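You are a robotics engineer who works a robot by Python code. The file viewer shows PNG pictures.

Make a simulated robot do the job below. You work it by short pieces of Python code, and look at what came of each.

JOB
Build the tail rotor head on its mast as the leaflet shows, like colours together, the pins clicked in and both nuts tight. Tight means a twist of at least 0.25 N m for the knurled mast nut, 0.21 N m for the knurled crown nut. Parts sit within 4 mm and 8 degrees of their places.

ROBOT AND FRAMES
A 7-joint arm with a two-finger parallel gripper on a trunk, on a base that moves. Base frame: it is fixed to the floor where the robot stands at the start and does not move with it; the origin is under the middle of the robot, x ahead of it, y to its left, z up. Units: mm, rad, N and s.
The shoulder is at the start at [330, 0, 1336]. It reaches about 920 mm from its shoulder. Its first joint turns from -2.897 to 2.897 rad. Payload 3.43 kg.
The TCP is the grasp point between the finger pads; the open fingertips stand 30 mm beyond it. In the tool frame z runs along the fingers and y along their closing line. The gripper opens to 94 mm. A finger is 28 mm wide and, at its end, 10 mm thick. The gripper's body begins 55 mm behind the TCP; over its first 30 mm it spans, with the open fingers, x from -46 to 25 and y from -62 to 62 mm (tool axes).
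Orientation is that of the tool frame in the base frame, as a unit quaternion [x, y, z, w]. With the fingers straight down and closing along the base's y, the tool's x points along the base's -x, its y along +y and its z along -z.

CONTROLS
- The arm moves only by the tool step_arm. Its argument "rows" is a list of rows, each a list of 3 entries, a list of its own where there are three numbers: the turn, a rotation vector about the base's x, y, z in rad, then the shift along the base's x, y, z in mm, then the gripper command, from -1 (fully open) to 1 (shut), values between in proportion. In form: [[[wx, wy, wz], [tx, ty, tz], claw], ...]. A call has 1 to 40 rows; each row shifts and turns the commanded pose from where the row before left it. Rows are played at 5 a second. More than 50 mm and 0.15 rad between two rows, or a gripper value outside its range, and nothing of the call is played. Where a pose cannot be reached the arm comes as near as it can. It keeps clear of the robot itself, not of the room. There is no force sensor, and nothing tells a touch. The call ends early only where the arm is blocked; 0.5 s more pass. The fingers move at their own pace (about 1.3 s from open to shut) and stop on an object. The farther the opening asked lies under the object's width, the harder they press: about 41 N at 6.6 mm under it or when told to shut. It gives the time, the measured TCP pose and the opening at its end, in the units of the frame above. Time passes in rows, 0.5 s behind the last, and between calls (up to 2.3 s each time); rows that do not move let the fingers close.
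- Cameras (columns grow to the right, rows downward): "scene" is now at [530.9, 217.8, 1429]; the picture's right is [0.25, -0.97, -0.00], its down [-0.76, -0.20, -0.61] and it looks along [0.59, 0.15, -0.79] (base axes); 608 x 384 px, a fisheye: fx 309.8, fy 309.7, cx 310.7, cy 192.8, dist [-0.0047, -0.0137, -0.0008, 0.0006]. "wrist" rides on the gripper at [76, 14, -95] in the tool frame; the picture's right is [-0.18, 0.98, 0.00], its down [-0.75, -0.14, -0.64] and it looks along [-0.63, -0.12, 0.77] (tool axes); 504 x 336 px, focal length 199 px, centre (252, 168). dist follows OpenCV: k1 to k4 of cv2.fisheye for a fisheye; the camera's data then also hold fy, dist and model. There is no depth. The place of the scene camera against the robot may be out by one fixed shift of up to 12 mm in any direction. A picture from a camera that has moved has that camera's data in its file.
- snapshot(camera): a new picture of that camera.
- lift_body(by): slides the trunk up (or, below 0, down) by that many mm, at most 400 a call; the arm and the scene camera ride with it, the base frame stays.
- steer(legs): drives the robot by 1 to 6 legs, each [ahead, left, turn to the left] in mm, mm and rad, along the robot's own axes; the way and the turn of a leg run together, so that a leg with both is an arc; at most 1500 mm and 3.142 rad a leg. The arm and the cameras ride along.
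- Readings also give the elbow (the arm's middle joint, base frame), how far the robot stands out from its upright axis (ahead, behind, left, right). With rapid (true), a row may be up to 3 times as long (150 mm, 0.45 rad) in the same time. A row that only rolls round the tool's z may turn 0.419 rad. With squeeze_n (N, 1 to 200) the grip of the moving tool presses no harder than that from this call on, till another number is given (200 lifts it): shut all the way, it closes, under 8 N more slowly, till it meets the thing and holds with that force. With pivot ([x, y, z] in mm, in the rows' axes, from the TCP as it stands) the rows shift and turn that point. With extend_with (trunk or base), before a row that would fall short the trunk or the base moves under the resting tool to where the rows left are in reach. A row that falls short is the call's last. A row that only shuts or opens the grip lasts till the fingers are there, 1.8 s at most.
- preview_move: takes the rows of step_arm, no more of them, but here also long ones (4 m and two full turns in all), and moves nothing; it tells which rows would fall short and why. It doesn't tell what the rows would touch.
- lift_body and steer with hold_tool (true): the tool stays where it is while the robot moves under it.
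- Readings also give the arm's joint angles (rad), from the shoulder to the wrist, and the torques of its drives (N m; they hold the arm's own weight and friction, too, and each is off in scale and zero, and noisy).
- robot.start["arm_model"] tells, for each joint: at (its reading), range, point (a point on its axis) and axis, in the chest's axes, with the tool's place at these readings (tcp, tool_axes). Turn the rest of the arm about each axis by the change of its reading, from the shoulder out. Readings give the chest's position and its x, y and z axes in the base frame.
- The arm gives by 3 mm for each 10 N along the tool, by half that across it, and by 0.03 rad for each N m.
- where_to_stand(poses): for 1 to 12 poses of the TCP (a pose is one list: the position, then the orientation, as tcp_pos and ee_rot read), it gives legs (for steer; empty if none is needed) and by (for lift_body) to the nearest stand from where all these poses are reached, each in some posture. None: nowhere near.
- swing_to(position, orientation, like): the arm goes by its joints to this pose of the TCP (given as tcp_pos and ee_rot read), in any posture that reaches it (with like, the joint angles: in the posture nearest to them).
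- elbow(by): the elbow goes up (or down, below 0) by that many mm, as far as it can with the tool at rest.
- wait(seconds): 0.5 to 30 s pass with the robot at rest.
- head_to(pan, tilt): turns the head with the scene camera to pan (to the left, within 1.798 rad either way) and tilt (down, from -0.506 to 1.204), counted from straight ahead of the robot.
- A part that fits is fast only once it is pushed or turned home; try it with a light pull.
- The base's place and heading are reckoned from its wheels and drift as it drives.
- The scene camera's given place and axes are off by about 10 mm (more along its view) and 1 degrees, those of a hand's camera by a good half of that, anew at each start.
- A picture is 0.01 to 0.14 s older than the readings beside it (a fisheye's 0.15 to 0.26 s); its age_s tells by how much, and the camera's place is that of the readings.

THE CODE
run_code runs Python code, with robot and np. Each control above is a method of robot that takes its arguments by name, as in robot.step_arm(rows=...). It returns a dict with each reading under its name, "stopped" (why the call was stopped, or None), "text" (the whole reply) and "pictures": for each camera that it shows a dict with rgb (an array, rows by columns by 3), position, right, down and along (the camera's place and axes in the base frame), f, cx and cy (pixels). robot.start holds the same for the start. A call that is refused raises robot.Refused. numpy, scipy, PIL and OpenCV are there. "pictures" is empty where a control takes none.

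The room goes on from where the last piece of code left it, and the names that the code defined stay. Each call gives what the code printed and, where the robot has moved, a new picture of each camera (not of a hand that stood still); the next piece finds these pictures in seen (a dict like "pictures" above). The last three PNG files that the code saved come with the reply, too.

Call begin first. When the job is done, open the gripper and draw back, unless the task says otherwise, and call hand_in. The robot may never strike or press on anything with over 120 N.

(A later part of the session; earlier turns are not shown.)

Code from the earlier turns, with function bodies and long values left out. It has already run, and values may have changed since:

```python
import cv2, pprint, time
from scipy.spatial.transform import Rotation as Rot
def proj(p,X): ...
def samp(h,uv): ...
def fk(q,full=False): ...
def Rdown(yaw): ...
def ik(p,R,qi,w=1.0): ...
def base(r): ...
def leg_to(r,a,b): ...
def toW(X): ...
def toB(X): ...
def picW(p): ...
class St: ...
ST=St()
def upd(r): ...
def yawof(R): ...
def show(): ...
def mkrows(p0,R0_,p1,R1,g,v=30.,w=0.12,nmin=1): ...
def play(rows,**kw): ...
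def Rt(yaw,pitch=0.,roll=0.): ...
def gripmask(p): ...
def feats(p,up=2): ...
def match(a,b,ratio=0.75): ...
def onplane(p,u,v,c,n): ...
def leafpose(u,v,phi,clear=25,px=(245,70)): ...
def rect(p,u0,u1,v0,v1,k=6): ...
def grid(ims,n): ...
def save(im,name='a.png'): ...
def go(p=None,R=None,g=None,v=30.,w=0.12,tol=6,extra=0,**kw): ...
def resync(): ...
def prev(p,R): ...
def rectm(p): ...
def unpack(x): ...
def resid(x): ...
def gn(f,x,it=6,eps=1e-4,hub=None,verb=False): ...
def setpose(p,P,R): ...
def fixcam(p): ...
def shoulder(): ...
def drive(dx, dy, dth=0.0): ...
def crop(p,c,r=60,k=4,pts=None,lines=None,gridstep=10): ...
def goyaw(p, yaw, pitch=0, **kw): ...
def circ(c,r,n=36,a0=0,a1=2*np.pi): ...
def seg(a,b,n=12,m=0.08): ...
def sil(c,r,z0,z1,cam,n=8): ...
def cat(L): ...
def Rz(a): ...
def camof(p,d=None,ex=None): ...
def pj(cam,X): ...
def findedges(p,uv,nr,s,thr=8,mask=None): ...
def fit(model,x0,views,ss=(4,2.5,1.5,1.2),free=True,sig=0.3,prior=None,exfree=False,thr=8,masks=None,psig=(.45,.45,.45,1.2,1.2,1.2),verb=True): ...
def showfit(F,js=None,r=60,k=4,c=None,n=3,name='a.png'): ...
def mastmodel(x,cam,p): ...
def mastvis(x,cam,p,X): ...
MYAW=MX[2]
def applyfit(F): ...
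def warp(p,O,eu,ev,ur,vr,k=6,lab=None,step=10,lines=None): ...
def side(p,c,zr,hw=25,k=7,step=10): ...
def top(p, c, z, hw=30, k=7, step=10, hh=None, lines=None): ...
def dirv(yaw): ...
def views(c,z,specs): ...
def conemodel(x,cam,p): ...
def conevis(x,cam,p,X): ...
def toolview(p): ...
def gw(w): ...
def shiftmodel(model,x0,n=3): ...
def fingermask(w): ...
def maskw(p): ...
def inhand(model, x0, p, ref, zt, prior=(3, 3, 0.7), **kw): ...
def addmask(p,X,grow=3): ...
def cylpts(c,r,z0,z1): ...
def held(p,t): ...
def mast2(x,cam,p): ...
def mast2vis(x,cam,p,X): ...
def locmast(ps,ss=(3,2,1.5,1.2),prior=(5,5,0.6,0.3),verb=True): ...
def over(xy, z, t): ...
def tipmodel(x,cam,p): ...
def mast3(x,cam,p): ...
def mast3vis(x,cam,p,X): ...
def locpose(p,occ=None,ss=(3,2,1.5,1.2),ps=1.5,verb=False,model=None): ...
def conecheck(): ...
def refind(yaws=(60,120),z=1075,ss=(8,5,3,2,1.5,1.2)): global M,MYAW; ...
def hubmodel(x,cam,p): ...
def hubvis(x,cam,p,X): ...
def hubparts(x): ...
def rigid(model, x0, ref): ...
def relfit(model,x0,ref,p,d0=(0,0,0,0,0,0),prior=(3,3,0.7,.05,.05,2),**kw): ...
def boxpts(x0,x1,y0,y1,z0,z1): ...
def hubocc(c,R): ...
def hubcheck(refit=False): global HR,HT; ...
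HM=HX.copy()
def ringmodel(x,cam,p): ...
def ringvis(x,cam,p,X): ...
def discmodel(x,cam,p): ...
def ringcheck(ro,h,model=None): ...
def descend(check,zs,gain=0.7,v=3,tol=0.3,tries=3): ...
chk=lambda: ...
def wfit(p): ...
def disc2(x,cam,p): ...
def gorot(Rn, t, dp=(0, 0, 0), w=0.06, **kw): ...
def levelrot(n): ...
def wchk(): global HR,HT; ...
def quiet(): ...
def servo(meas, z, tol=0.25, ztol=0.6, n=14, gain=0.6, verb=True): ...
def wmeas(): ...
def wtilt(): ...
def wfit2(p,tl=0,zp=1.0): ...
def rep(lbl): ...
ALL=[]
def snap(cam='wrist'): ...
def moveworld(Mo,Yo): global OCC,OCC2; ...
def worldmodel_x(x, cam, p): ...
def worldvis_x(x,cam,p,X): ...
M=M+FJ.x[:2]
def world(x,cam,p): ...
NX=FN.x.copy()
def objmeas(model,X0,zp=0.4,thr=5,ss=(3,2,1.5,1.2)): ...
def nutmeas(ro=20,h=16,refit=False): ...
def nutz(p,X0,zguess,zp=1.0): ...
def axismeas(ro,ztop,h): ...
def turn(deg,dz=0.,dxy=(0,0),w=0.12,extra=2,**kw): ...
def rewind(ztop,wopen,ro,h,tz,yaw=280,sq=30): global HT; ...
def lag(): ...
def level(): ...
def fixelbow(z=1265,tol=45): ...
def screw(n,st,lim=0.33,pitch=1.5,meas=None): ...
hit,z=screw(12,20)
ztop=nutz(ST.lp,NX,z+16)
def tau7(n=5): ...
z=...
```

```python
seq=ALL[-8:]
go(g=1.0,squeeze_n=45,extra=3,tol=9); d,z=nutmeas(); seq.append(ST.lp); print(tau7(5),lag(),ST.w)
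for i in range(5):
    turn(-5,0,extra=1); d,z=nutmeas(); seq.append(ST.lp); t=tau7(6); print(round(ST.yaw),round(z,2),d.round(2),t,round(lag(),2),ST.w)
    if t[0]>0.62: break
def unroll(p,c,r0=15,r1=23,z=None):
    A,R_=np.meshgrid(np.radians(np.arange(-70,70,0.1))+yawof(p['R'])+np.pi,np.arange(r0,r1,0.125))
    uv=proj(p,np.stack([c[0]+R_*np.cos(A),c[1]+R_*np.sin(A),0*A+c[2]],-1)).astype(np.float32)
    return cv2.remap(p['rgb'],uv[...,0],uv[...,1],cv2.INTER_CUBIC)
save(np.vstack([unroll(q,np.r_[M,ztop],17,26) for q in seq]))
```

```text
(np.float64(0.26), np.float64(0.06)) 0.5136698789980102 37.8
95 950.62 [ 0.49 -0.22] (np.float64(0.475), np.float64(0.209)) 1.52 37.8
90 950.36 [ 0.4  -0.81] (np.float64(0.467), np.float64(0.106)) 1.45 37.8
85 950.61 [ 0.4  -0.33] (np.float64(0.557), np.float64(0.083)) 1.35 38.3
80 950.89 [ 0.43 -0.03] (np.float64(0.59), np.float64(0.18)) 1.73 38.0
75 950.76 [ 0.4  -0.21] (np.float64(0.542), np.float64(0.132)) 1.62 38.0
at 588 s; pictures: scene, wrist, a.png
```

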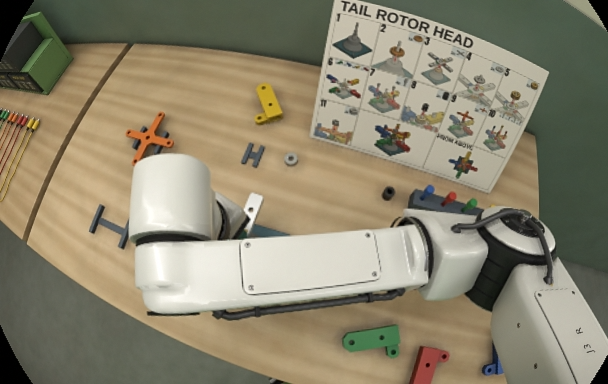

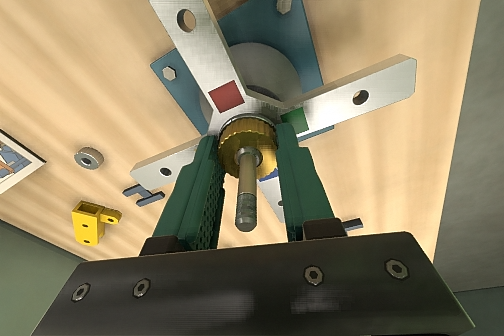

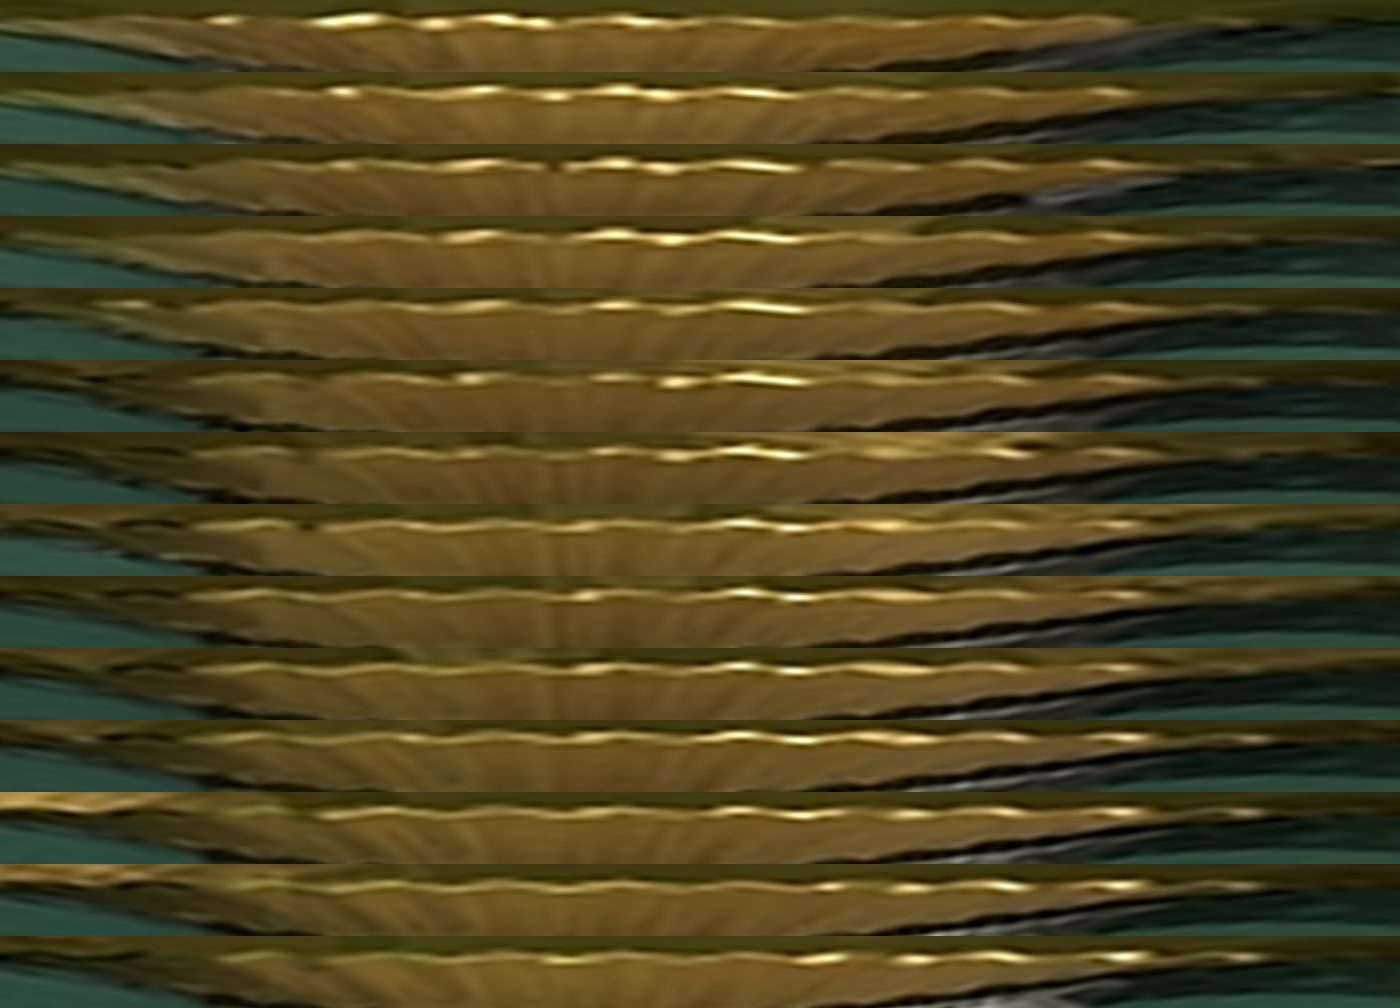

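```python
go(g=gw(70),extra=3,tol=9); print(tau7(6)); level()
go(np.r_[M,1010],v=10,g=-1)
NUTZ=ztop
OCC2=[cylpts(M,22,945,NUTZ)]
JV=[]
for y in (45,135,225,180,90,0):
    goyaw(np.r_[M,1010],y,extra=2); JV.append(snap())
go(np.r_[M,1070],v=15); fixelbow()
FJ=fit(worldmodel_x,np.zeros(9),JV,ss=(4,3,2,1.5,1.2),prior=[2,2,2,2,2,2,3,1,1],exfree=True); print(FJ.ex); print(FJ.d.round(1))
applyfit(FJ); FN=fit(ringmodel,np.r_[M,NUTZ,NX[3:]],JV,free=False,thr=5,ss=(2,1.5,1.2))
save(np.hstack([crop(q,(250,120),90,4) for q in JV[:2]]))
```

```text
(np.float64(0.12), np.float64(0.029))
x [ 0.38  0.21 -0.15  0.38  0.24 -0.22 -2.22 -0.19 -0.04] sd [0.19 0.19 0.42 0.19 0.19 0.42 0.05 0.05 0.06] rms [0.17, 0.15, 0.18, 0.17, 0.18, 0.16] n [256, 259, 253, 205, 207, 201]
[ 0.254  0.108 -0.011 -0.162 -0.468 -0.115]
[[ 0.   0.1 -0.1  0.1  0.2 -0.6]
 [ 0.7  0.3  0.3 -0.7  0.4  0.5]
 [ 0.5 -0.1 -0.5  0.9  1.1  0. ]
 [-0.7 -0.1  0.9  0.3  0.   0.6]
 [-0.3 -0.2 -0.4  0.3  0.5 -0.7]
 [-0.2  0.  -0.2 -0.5 -0.1 -0.1]]
x [179.72 628.99 967.28  19.2    9.06  17.23] sd [0.04 0.04 0.08 0.04 0.05 0.24] rms [0.38, 0.24, 0.39, 0.4, 0.36, 0.39] n [49, 50, 54, 51, 44, 46]
at 612 s; pictures: scene, wrist, a.png
```

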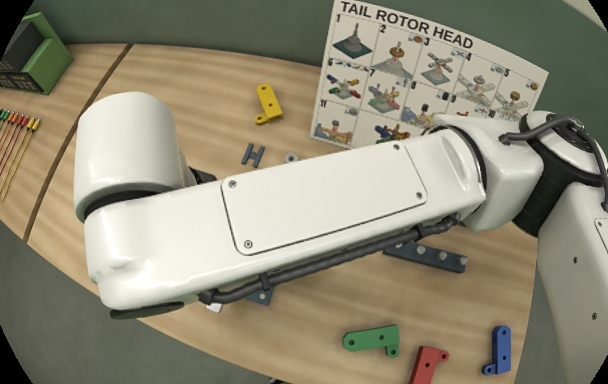

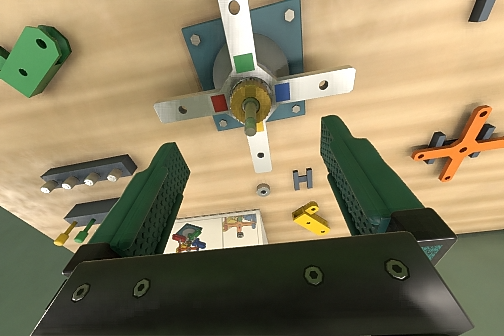

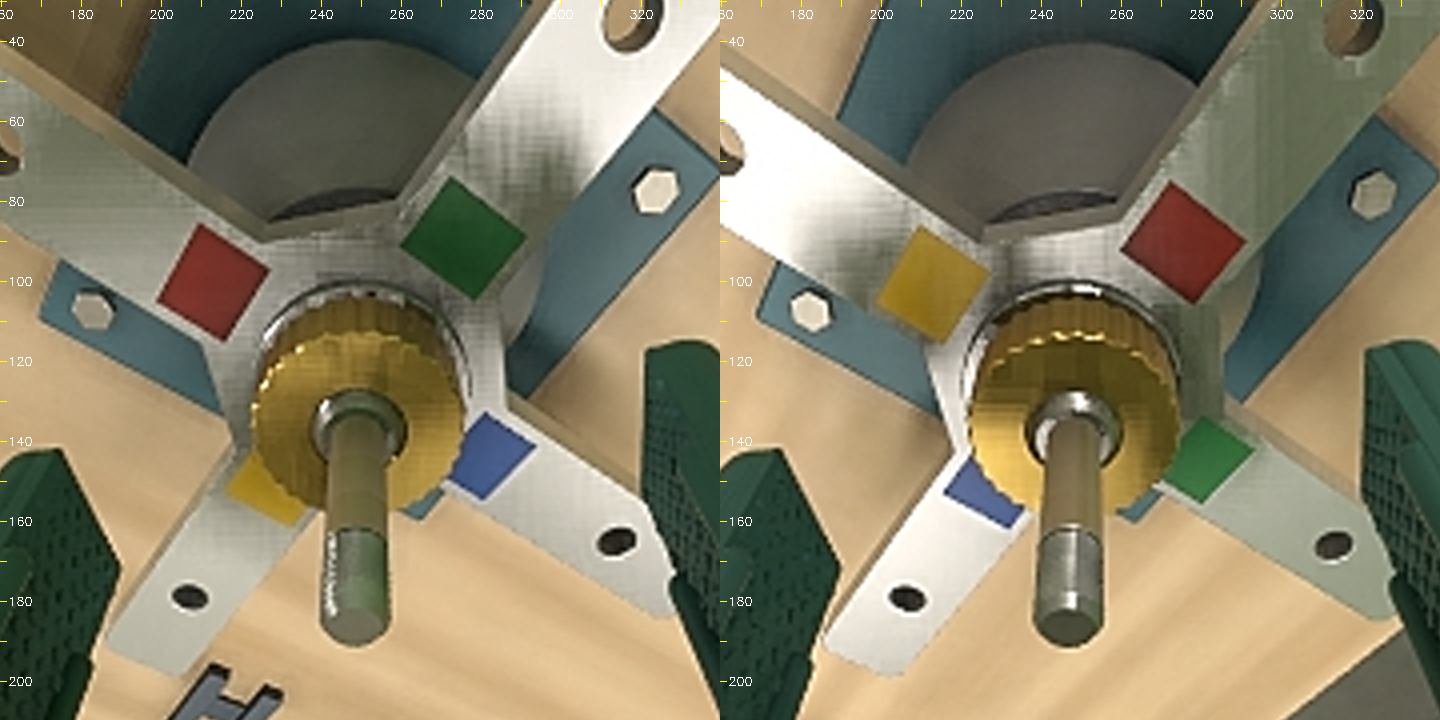

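```python
M=M+FJ.x[:2]; HM[:3]+=FJ.x[3:6]-[0,0,FJ.x[2]]; HM[3]+=FJ.x[6]; print(M,HM[:4])
OCC=hubocc(HM[:3],Rz(np.radians(HM[3]))); OCC2=[cylpts(M,22,945,NUTZ)]
def refind(yaws=(45,135),z=1075,ss=(8,5,3,2,1.5,1.2),model=None):
    global M,MYAW
    ps=[]; Mo,Yo=M.copy(),MYAW; model=model or world
    for y in yaws:
        goyaw(np.r_[M,z]-10*dirv(y),y,extra=2); ps.append(snap())
    c=np.r_[M,0]
    def m(x,cam,p):
        R=Rz(np.radians(x[2])); t=np.array([x[0],x[1],0]); X,T=model([],R.T@(cam-c-t)+c,p)
        return (X-c)@R.T+c+t,T@R.T
    m.vis=lambda x,cam,p,X: model.vis([],cam-[x[0],x[1],0],p,X-[x[0],x[1],0])
    F=fit(m,[0,0,0],ps,ss=ss,prior=[10,10,1]); M=M+F.x[:2]; MYAW+=F.x[2]; moveworld(Mo,Yo); print('M',M,MYAW); return F
goyaw([280,500,1075],60)
drive(0,140); level()
F=refind(yaws=(45,135))
goyaw([330,420,1075],90); goyaw([200,130,1020],60); fixelbow(); p=snap(); show()
save(top(p,[120,190],880,130,3,20,hh=180))
```

```text
[179.936 628.844] [179.657 628.506 945.708  -1.249]
base [-370.206  400.587    0.   ] 0.004 shoulder [ -41.74   400.088 1396.6  ]
x [ 1.05 -1.59 -0.04] sd [0.33 0.33 0.06] rms [0.17, 0.17] n [267, 265]
M [180.984 627.257] 0.7870048043948233
elbow 1367.8 -> 1264.8
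p [ 198.9  128.4 1020.1] yaw 60.1 z-axis [-0.004  0.005 -1.   ] w 94.0 q [ 1.94  1.25 -1.99  2.34  1.06 -1.51 -0.57] t 629.7
at 630 s; pictures: scene, wrist, a.png
```

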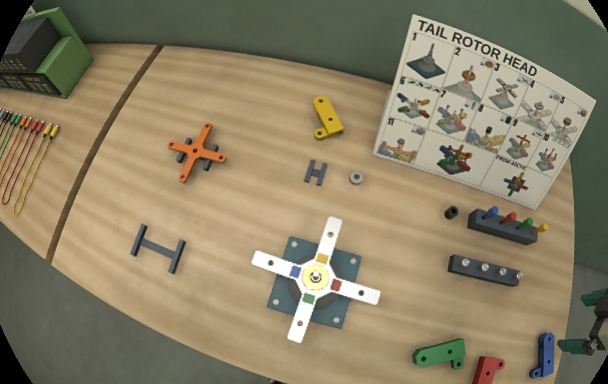

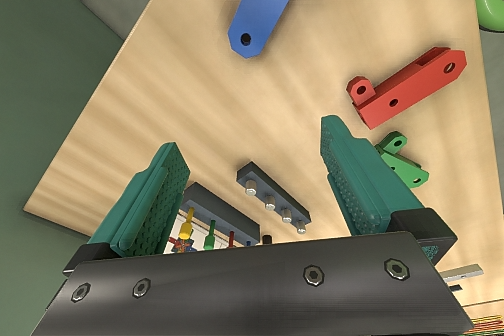

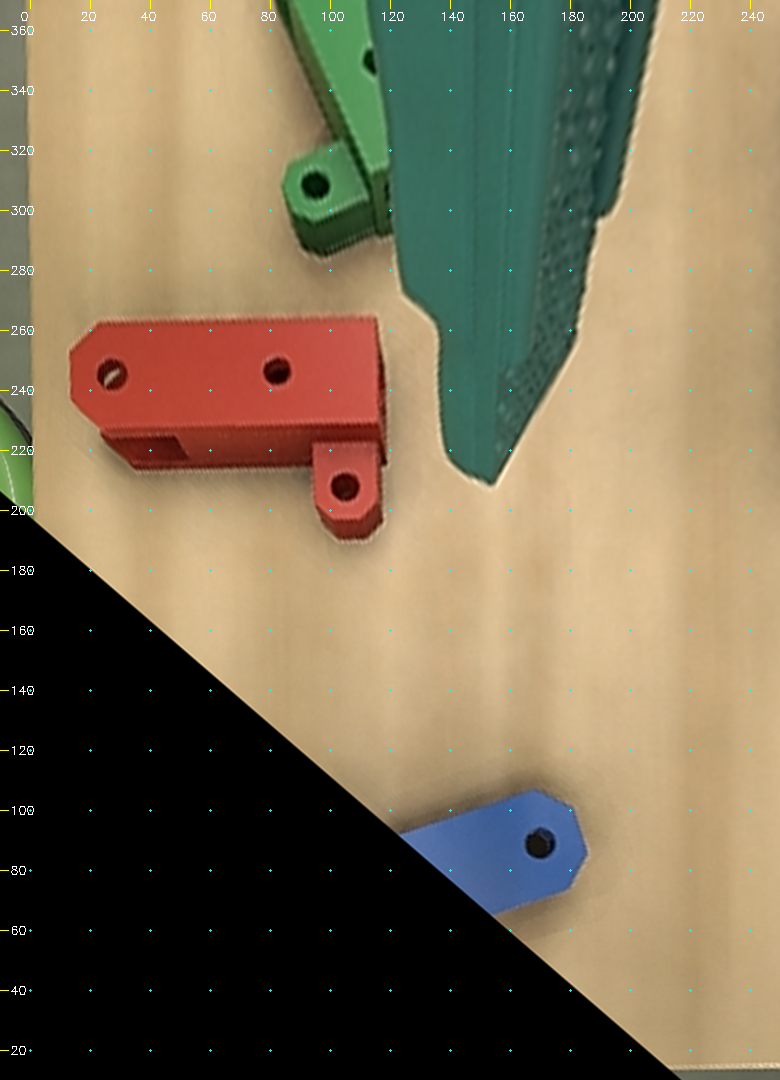

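```python
b0=np.array([135,75.])
goyaw(np.r_[b0,980],100)
BV=views(b0,950,[(109,0,0),(170,0,0),(19,10,0),(-71,0,0),(-125,0,0)])
goyaw(np.r_[b0,950],19); print(ST.r['elbow'])
pm=np.array([88,59,0])-15*dirv(19)+[0,0,905]
print(prev(pm,Rt(np.radians(19),np.radians(25))))
save(grid([top(q,b0,882,75,3,20) for q in BV],3))
```

```text
[650.6, 460.1, 1291.2]
every row is in reach
at 650 s; pictures: scene, wrist, a.png
```

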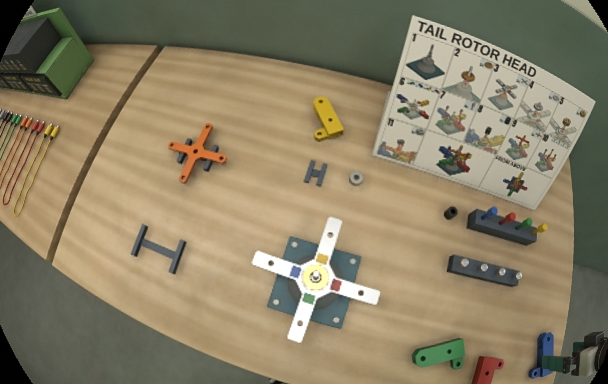

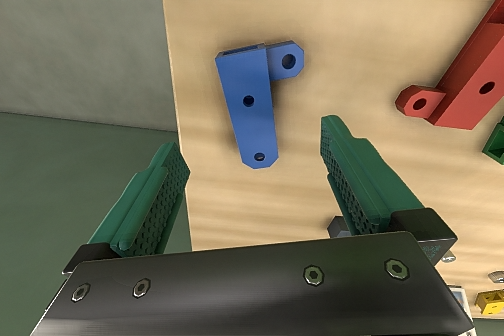

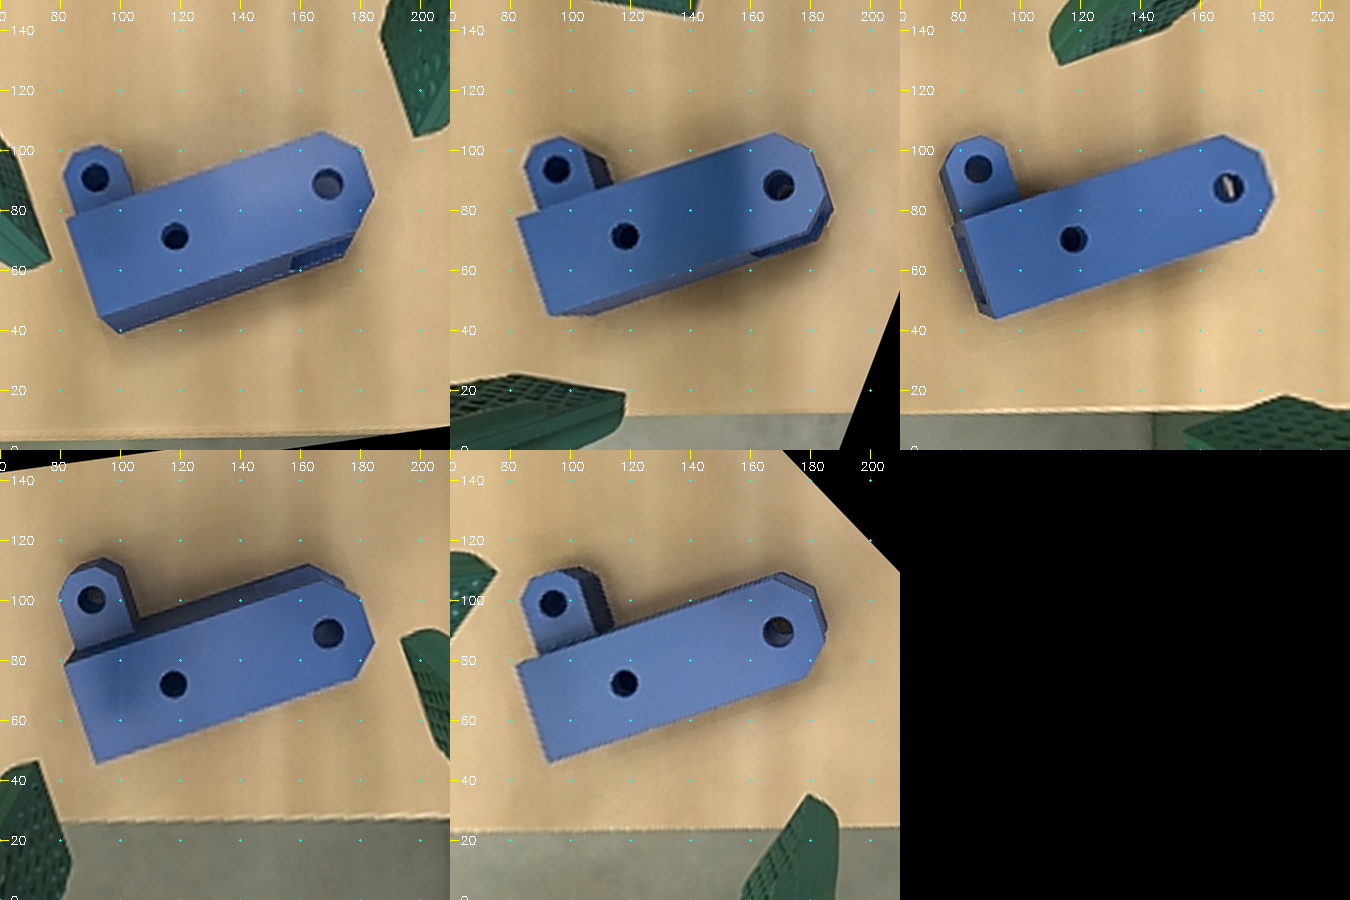

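```python
goyaw(np.array([88,62,945.])-35*dirv(19),19,pitch=25); go(np.array([88,62,912.])-35*dirv(19),v=10,extra=2); pm=snap(); show(); print(ST.r['elbow'])
go(ST.cp+[0,0,40],v=15); goyaw(np.r_[b0,960],19)
def gripparts(x):
    # origin: pin hole on the top face; local x from root to tip
    cx,cy,zt,yaw,xr,hw,xt,xh,rp,rt,ch,H,hx,hy,hz,rhn=x; c=np.array([cx,cy,zt]); R=Rz(np.radians(yaw)); P=[];N=[]
    def add(l,n=None): P.append((l[0]@R.T+c,l[1]@R.T)); N.append(np.tile(np.zeros(3) if n is None else R@np.array(n,float),(len(l[0]),1)))
    add(circ([0,0,0],rp,14)); add(circ([xh,0,0],rt,14)); add(circ([hx,hy,-hz],rhn,12))
    add(seg([-xr,-hw,0],[-xr,hw,0],10),[-1,0,0]); add(seg([-xr,-hw,0],[xt-ch,-hw,0],20),[0,-1,0]); add(seg([-xr,hw,0],[xt-ch,hw,0],20),[0,1,0])
    add(seg([xt,-hw+ch,0],[xt,hw-ch,0],5,.2),[1,0,0]); add(seg([xt,hw-ch,0],[xt-ch,hw,0],4,.2),[.7,.7,0]); add(seg([xt,ch-hw,0],[xt-ch,-hw,0],4,.2),[.7,-.7,0])
    add(seg([-xr,-hw,-H],[xt-ch-20,-hw,-H],12),[0,1,0]); add(seg([-5,hw,-H],[xt-ch-20,hw,-H],10),[0,-1,0]); add(seg([-xr,-hw,-H],[-xr,hw,-H],8),[1,0,0])
    return P,np.vstack(N)
def gripmodel(x,cam,p): return cat(gripparts(x)[0])
def gripvis(x,cam,p,X):
    P,N=gripparts(x); a=((cam-X)*N).sum(1); ok=(a<=0); ok[-30:]=a[-30:]<-25
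    ok[:103]|=a[:103]>40
    R=Rz(np.radians(x[3])); cl=R.T@(cam-x[:3])
    if cl[1]<-40: ok[28:40]=False
    return ok
gripmodel.vis=gripvis
FG=fit(gripmodel,[118,71.5,882,18.3,32,17,68,54,4.5,5,9,22,-19,32,7,4.5],BV,ss=(4,3,2,1.5,1.2),thr=6); GX=FG.x.copy(); print(FG.d.round(1))
showfit(FG,r=80,k=3)
R=Rz(np.radians(GX[3])); O=GX[:3]-R[:,0]*GX[4]
save(np.hstack([warp(pm,O,-R[:,1],[0,0,1],(-55,25),(-30,10),10,step=5),crop(pm,proj(pm,O-[0,0,11]),40,5)]),'b.png')
```

```text
p [ 57.6  51.5 912. ] yaw 19.2 z-axis [ 0.397  0.146 -0.906] w 94.0 q [ 2.41  1.34 -2.31  2.05  1.25 -0.7  -0.62] t 652.1
[639.7, 591.2, 1289.9]
x [117.74  71.49 881.18  18.45  33.09  17.49  68.34  54.35   4.42   5.14   9.68  22.53 -20.12  33.31   8.96   4.89] sd [0.23 0.21 0.45 0.07 0.13 0.06 0.23 0.17 0.05 0.05 0.18 0.28 0.14 0.14 0.25 0.06] rms [0.18, 0.13, 0.18, 0.13, 0.11] n [99, 74, 101, 109, 74]
[[-0.1 -0.3  0.2 -0.5  0.4 -1. ]
 [ 0.  -0.   0.3 -0.   0.2  0.2]
 [-0.1  0.9 -0.5  0.5  0.1  0.5]
 [ 0.  -0.2 -0.2 -0.2 -0.   0.5]
 [ 0.2 -0.4  0.2 -0.2 -0.  -0.1]]
at 654 s; pictures: scene, wrist, a.png, b.png
```

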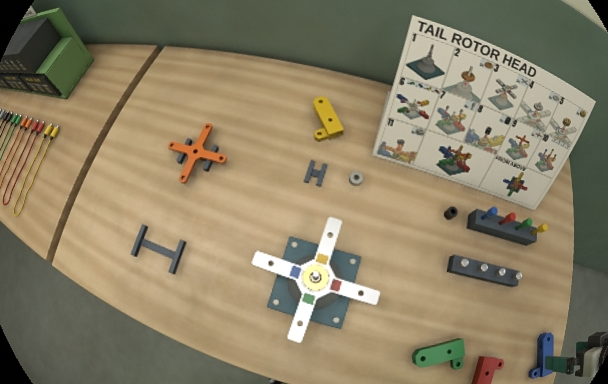

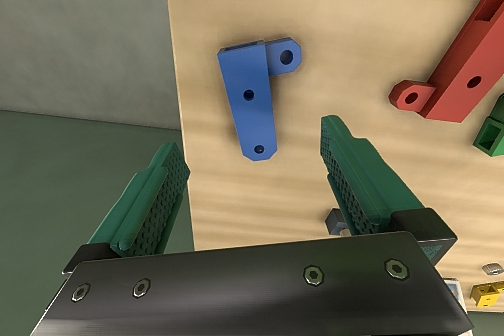

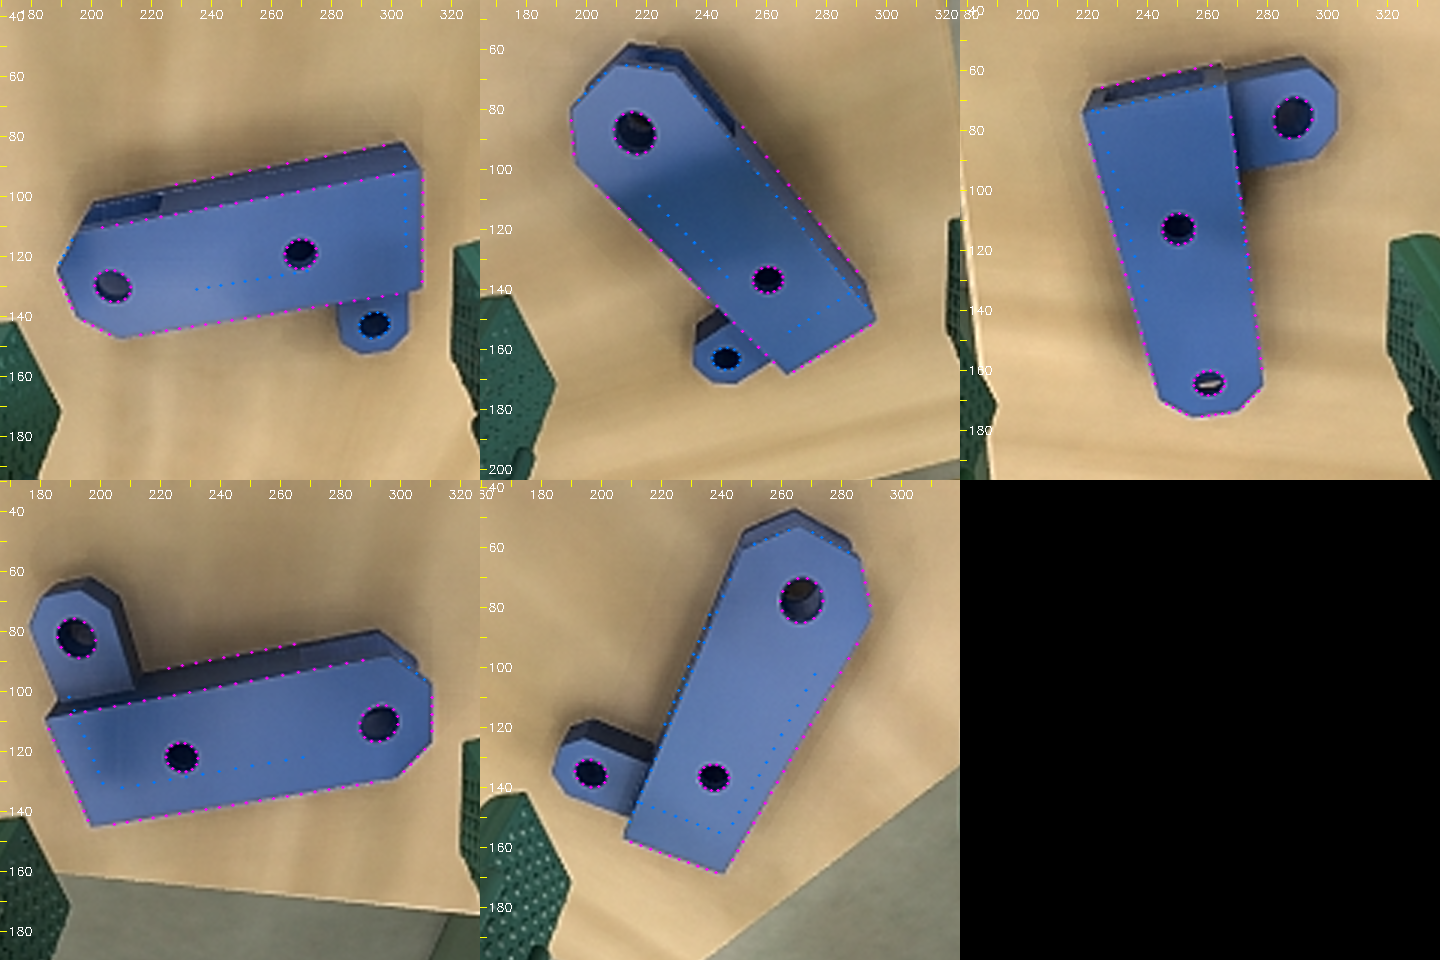

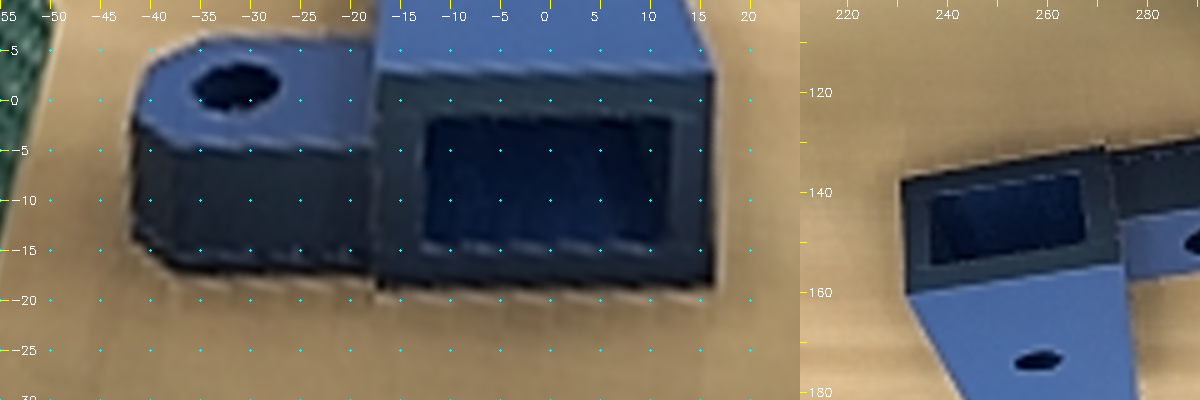

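```python
p=snap(); F=relfit(gripmodel,GX,GX[:3],p,ss=(5,3,2,1.2),prior=(5,5,.5,.05,.05,3),thr=6)
F2=relfit(gripmodel,GX,GX[:3],pm,ss=(5,3,2,1.2),prior=(5,5,.5,.05,.05,3),thr=6)
print(pm['tp'],pm['P2'],pm['cp'],pm['age_s'],Rot.from_matrix(pm['R2']@pm['tR'].T).as_rotvec()*1000)
save(np.hstack([showfit(F,r=80,k=4,name=None),showfit(F2,r=80,k=4,name=None)]))
```

```text
x [ 0.04  1.01 -0.19 -0.    0.01  0.01] sd [0.14 0.06 0.25 0.05 0.05 0.11] rms [0.18] n [93]
in tool [17.995  2.368 79.502] world [117.779  72.498 880.992] [-0.003  0.006  0.011]
x [ 3.79  1.43  0.66  0.01 -0.    0.04] sd [0.35 0.11 0.18 0.05 0.05 0.15] rms [0.16] n [110]
in tool [-48.28   -1.274  56.262] world [121.528  72.919 881.843] [ 0.006 -0.002  0.035]
[ 57.61   51.521 912.   ] [ 57.221  51.499 912.647] [ 54.907  50.605 912.   ] 0.126 [-0.301 -1.615 -0.984]
at 654 s; pictures: a.png
```

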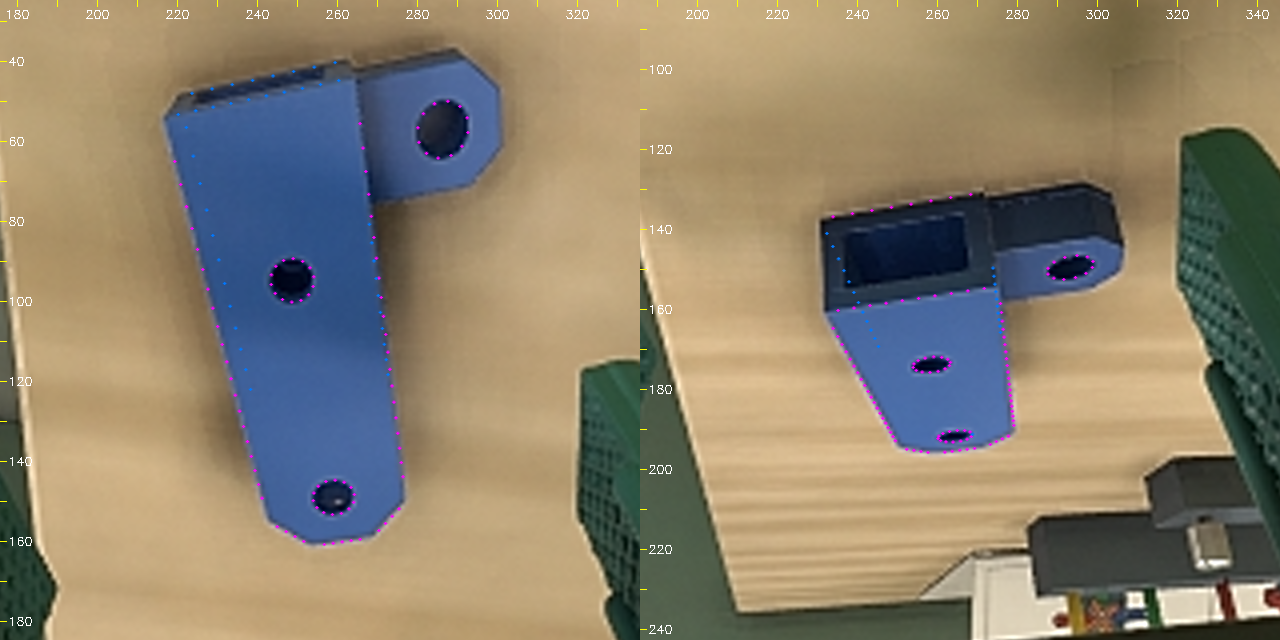

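```python
def gripmeas(X0,lx=16):
    def f():
        p=snap(); ST.lp=p
        F=fit(rigid(gripmodel,X0,X0[:3]),np.zeros(6),[p],free=False,prior=[3,3,0.7,.05,.05,2],thr=6,verb=False); ST.lF=F
        c=X0[:3]+F.x[:3]; ST.lt=p['R'].T@(c-p['P']); a=X0[3]+F.x[5]; ST.dyaw=(a+180-np.degrees(yawof(p['R']))+180)%360-180
        return (c+lx*dirv(a)-p['P'])[:2],p['P'][2]-c[2]
    return f
c=GX[:3]+16*dirv(GX[3])
goyaw(np.r_[c[:2],940],GX[3]+180,g=gw(56)); show(); print(ST.r['elbow'],ST.err,ST.rerr)
d,z=servo(gripmeas(GX),40,tol=0.8,ztol=2,n=3); print(ST.dyaw,ST.lF.rms,ST.lF.n)
d,z=servo(gripmeas(GX),10,tol=0.5,ztol=0.7,n=6); print(ST.dyaw,ST.lt,ST.lF.rms,ST.lF.n); show()
showfit(ST.lF,r=130,k=3);
```

```text
p [133.5  77.2 940.8] yaw -161.7 z-axis [ 0.003 -0.005 -1.   ] w 56.0 q [ 1.82  1.6  -2.49  2.16  0.95 -0.83 -2.88] t 660.8
[666.0, 387.2, 1383.3] [0.598 0.687 0.8  ] [-0.005 -0.003 -0.003]
servo 2 need [ 0.51 -0.28] z 40.8 P-cmd [0.6 0.4 1.4]
0.25329975969748375 [0.16] [89]
servo 2 need [ 0.17 -0.28] z 10.64 P-cmd [1.7 0.1 1.4]
0.26893884088883624 [-15.907   0.33   10.67 ] [0.17] [87]
p [134.2  78.  893.6] yaw -161.7 z-axis [ 0.    -0.007 -1.   ] w 56.0 q [ 1.8   1.49 -2.54  2.05  0.89 -0.81 -2.88] t 665.4
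at 665 s; pictures: scene, wrist, a.png
```

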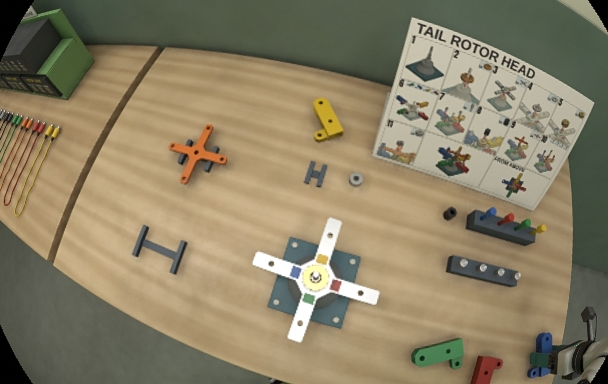

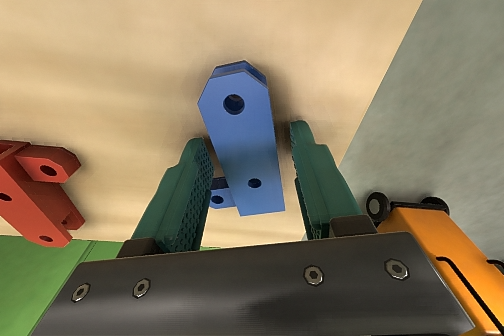

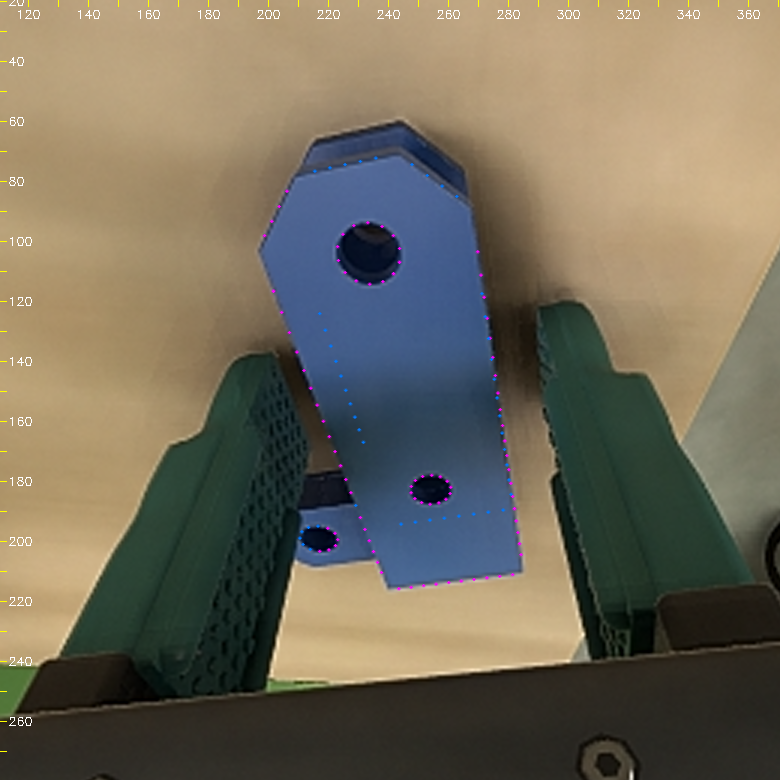

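```python
go(g=1.0,squeeze_n=45,extra=2); show(); t0=ST.lt.copy()
go(ST.cp+[0,0,30],v=8,extra=1); p=snap()
def gripinhand(p,t0,X0,R0=None,prior=(1.5,1.5,.5,.4,.4,1.5),verb=True):
    if R0 is None: R0=Rz(yawof(p['R'])+np.pi)
    rv=np.degrees(Rot.from_matrix(R0@Rz(np.radians(X0[3])).T).as_rotvec())
    X1=X0.copy(); X1[3]=np.degrees(np.arctan2(R0[1,0],R0[0,0])); X1[:3]=held(p,t0)
    rv=np.degrees(Rot.from_matrix(R0@Rz(np.radians(X1[3])).T).as_rotvec())
    F=fit(rigid(gripmodel,X1,X1[:3]),np.r_[0,0,0,rv],[p],free=False,prior=list(prior),thr=6,verb=False,ss=(3,2,1.5,1.2))
    F.c=X1[:3]+F.x[:3]; F.Ro=Rot.from_rotvec(np.radians(F.x[3:])).as_matrix()@Rz(np.radians(X1[3])); F.t=p['R'].T@(F.c-p['P']); F.tR=p['R'].T@F.Ro
    if verb: print('grip in tool',F.t,'turn',np.degrees(Rot.from_matrix(F.tR@np.diag([1.,-1,-1])).as_rotvec()),'sd',F.sd,F.rms,F.n)
    return F
F=gripinhand(p,t0,GX); HT=F.t.copy(); HR=F.tR.copy()
go([220,130,1000],v=20); fixelbow(); go([320,300,1070]); go([330,500,1070]); fixelbow()
ARM=dict(yellow=0,blue=90,green=180,red=270)
def armframe(col):
    a=HM[3]+ARM[col]; return HM[:3]-[0,0,6],dirv(a),dirv(a+90),a
O,er,el,aa=armframe('blue')
goyaw(np.r_[(O+190*er)[:2],1070],aa+180); show(); print(ST.r['elbow'])
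```

```text
p [134.4  78.  894.1] yaw -161.5 z-axis [ 0.002 -0.006 -1.   ] w 34.2 q [ 1.8   1.49 -2.54  2.05  0.89 -0.8  -2.88] t 666.7
grip in tool [-16.144  -0.446  10.81 ] turn [0.216 0.308 0.09 ] sd [0.147 0.097 0.192 0.347 0.223 0.132] [0.15] [48]
elbow 1411.8 -> 1266.4
p [ 187.2  817.4 1071.9] yaw -91.5 z-axis [ 0.    -0.004 -1.   ] w 34.2 q [-0.16  1.24 -1.68  2.03  1.23 -1.63 -2.49] t 678.0
[1280.5, 370.1, 1272.5]
at 678 s; pictures: scene, wrist
```

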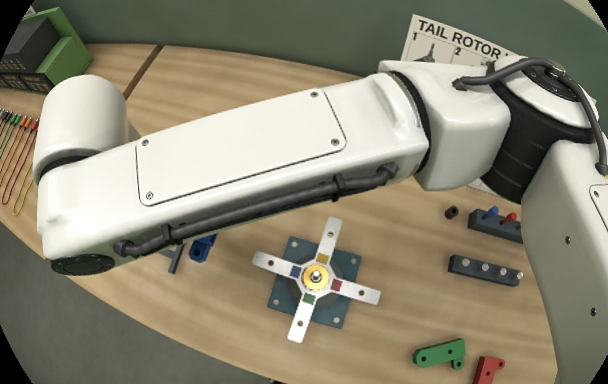

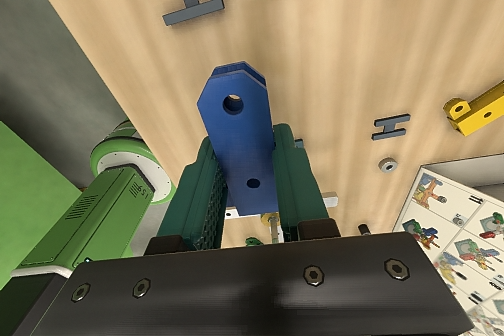

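```python
GH=22.3; XR=33.1
def mouth_t(): return HT+HR@np.array([-XR,0,-GH/2])
def armlocal(X,col):
    O,er,el,aa=armframe(col); d=np.asarray(X)-O; return np.array([d@er,d@el,d[2]])
def gripR(col,pitch=0.):
    O,er,el,aa=armframe(col); Ro=Rot.from_rotvec(-el*np.radians(pitch)).as_matrix()@Rz(np.radians(aa)); return Ro@HR.T
def gomouth(col,r,lat,dz,pitch=0.,**kw):
    O,er,el,aa=armframe(col); R=gripR(col,pitch); go(O+r*er+lat*el+[0,0,dz]-R@mouth_t(),R,**kw)
gomouth('blue',135,0,40,v=20); gomouth('blue',120,0,0,v=10,extra=2); p=snap(); print(armlocal(held(p,mouth_t()),'blue'))
F=fit(world,[],[p],ss=(1.2,),free=False); showfit(F,r=80,k=6,c=O+105*er);
```

```text
[119.888  -2.345   0.694]
Traceback (most recent call last):
  File "code88", line 11, in <module>
    F=fit(world,[],[p],ss=(1.2,),free=False); showfit(F,r=80,k=6,c=O+105*er);
  File "code26", line 60, in fit
    J=np.stack([(rv(x+1e-4*np.eye(1,len(x),k)[0],j)-r0)/1e-4 for k in idx],1)
ValueError: need at least one array to stack
at 681 s; pictures: scene, wrist
```

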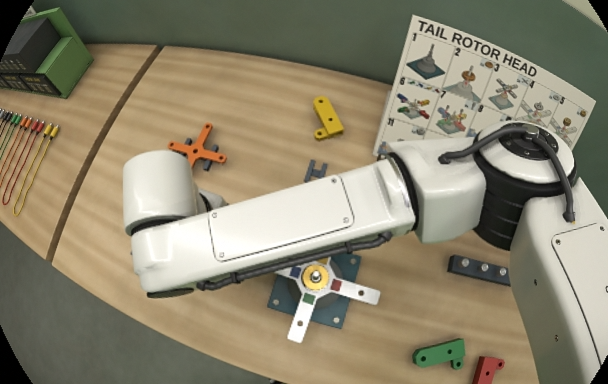

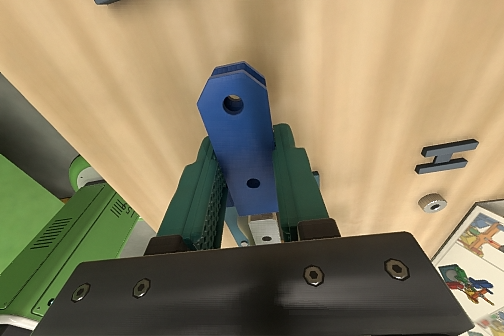

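```python
def armlines(col):
    O,er,el,aa=armframe(col); L=lambda r,l,z:O+r*er+l*el+[0,0,z]
    return [np.array([L(50,-12,6),L(105,-12,6),L(105,12,6),L(50,12,6)]),np.array([L(105,-12,6),L(105,-12,-6),L(105,12,-6),L(105,12,6)]),np.vstack([circ(L(75.4,0,6),4.5,20)[0]]*2)]
save(np.hstack([crop(p,(258,222),40,9),crop(p,(258,222),40,9,lines=armlines('blue'))]))
```

```text
at 681 s; pictures: a.png
```

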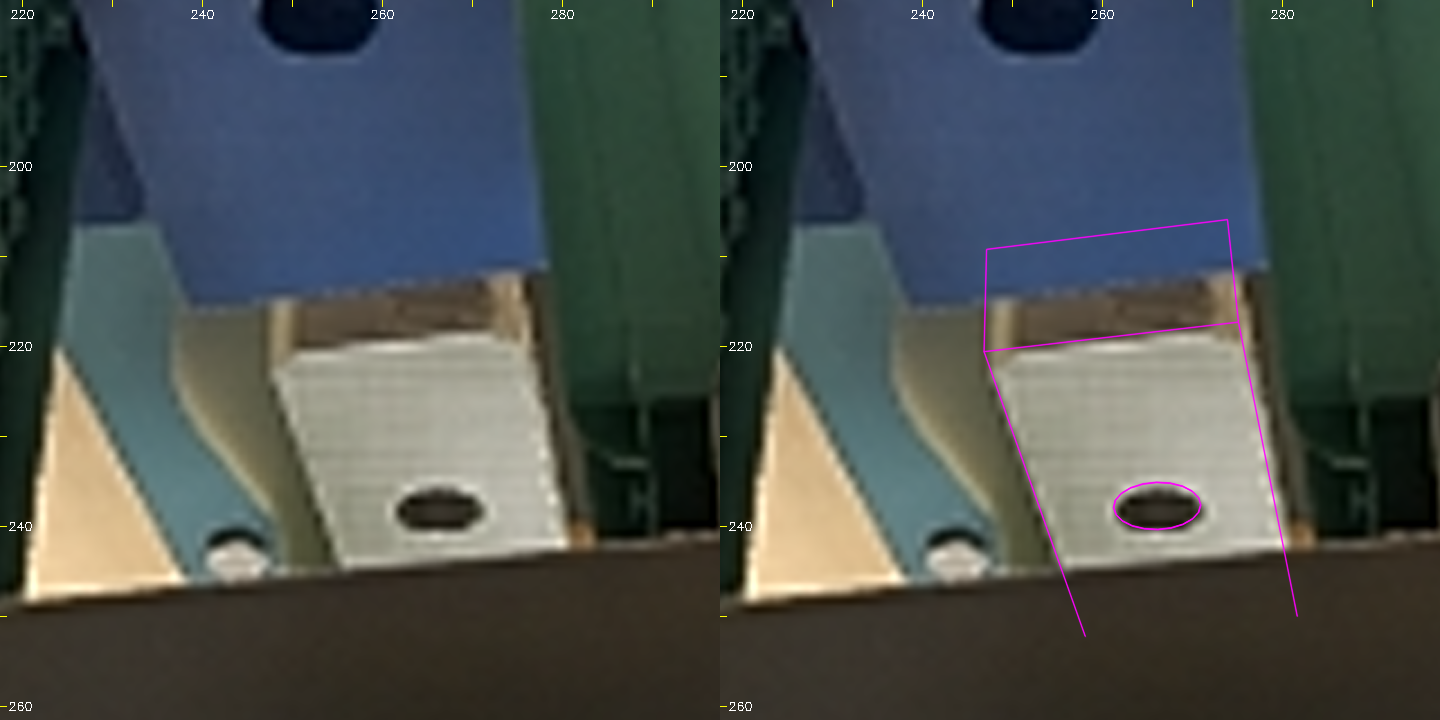

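```python
def armmodel(col,extra=True):
    def m(x,cam,p):
        O,er,el,aa=armframe(col); L=lambda r,l,z:O+r*er+l*el+[0,0,z]; hw=HM[6]
        P=[seg(L(33,-hw,6),L(101,-hw,6),24,0),seg(L(33,hw,6),L(101,hw,6),24,0),circ(L(HM[8],0,6),HM[9],16),seg(L(104.3,-8,6),L(104.3,8,6),6,0)]
        p0,p1,pw=HM[12:15]
        for a,b in [((p0,-pw),(p0,pw)),((p1,-pw),(p1,pw)),((p0,pw),(p1,pw)),((p0,-pw),(p1,-pw))]: P.append(seg(L(a[0],a[1],6.2),L(b[0],b[1],6.2),7,0.15))
        X1,T1=mast3([],cam,p); X2,T2=cat(P)
        return np.vstack([X2,X1[:96]]),np.vstack([T2,T1[:96]])
    def v(x,cam,p,X):
        X1=mast3([],cam,p)[0]; ok=np.r_[np.ones(len(X)-96,bool),mast3vis([],cam,p,X1)[:96]]
        uv=proj(p,X)
        for H in p.get('occ',[]):
            hull=cv2.convexHull(proj(p,H['X']).astype(np.float32))
            for k in np.where(ok)[0]:
                if cv2.pointPolygonTest(hull,(float(uv[k,0]),float(uv[k,1])),True)>-1.8: ok[k]=False
        return ok
    m.vis=v; return m
def gripocc(c,R): return [boxpts(-XR,68.3,-17.5,17.5,-GH,0)@R.T+c,boxpts(-31,-9,17,44,-GH,-9)@R.T+c]
def gm(col,verb=True):
    p=snap(); r0=armlocal(held(p,mouth_t()),col); p['occ']=[dict(X=o) for o in gripocc(held(p,HT),p['R']@HR)]
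    F=fit(armmodel(col),[],[p],ss=(3,2,1.5,1.2),psig=(.8,.8,.5,1.5,1.5,1.5),verb=False,thr=6); applyfit(F); F.d[:]=0; ST.lp=p; ST.lF=F
    m=armlocal(held(p,mouth_t()),col); O,er,el,aa=armframe(col); k=p['P']-ST.cp; k=np.array([k@er,k@el,k[2]]); ST.k=k
    Ro=Rz(np.radians(aa)).T@p['R']@HR; rv=np.degrees(Rot.from_matrix(Ro).as_rotvec()); ST.rv=rv
    if verb: print('mouth',m.round(2),'(readings',r0.round(1),') P-cmd',k.round(1),'roll,pitch,yaw',rv.round(2),F.rms,F.n,'tau',ST.tau[[1,3,4,5,6]])
    return m
def step(col,dr=0,dl=0,dz=0,v=3,**kw):
    O,er,el,aa=armframe(col); go(ST.cp+dr*er+dl*el+[0,0,dz],v=v,extra=1,tol=12,**kw)
def servom(col,tgt,tol=(0.7,0.25,0.35),n=8):
    m=gm(col,False)
    for i in range(n):
        e=np.asarray(tgt)-m
        if (np.abs(e)<tol).all(): break
        step(col,*(e*np.where(np.abs(e)>2,0.9,0.6)),v=4); m=gm(col,False)
    print('servo',i,end=' '); return gm(col)
col='blue'
O,er,el,aa=armframe(col); gorot(gripR(col,-8),mouth_t())
m=servom(col,[109,0,-1.3]); showfit(ST.lF,r=60,k=7,c=O+95*er);
```

```text
servo 7 mouth [108.84  -0.12  -0.8 ] (readings [108.3   0.7   0.2] ) P-cmd [ 1.  -3.   0.8] roll,pitch,yaw [ 0.04  7.98 -0.37] [0.19] [40] tau [21.75  3.85 -0.68 -0.31  0.13]
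at 687 s; pictures: scene, wrist, a.png
```

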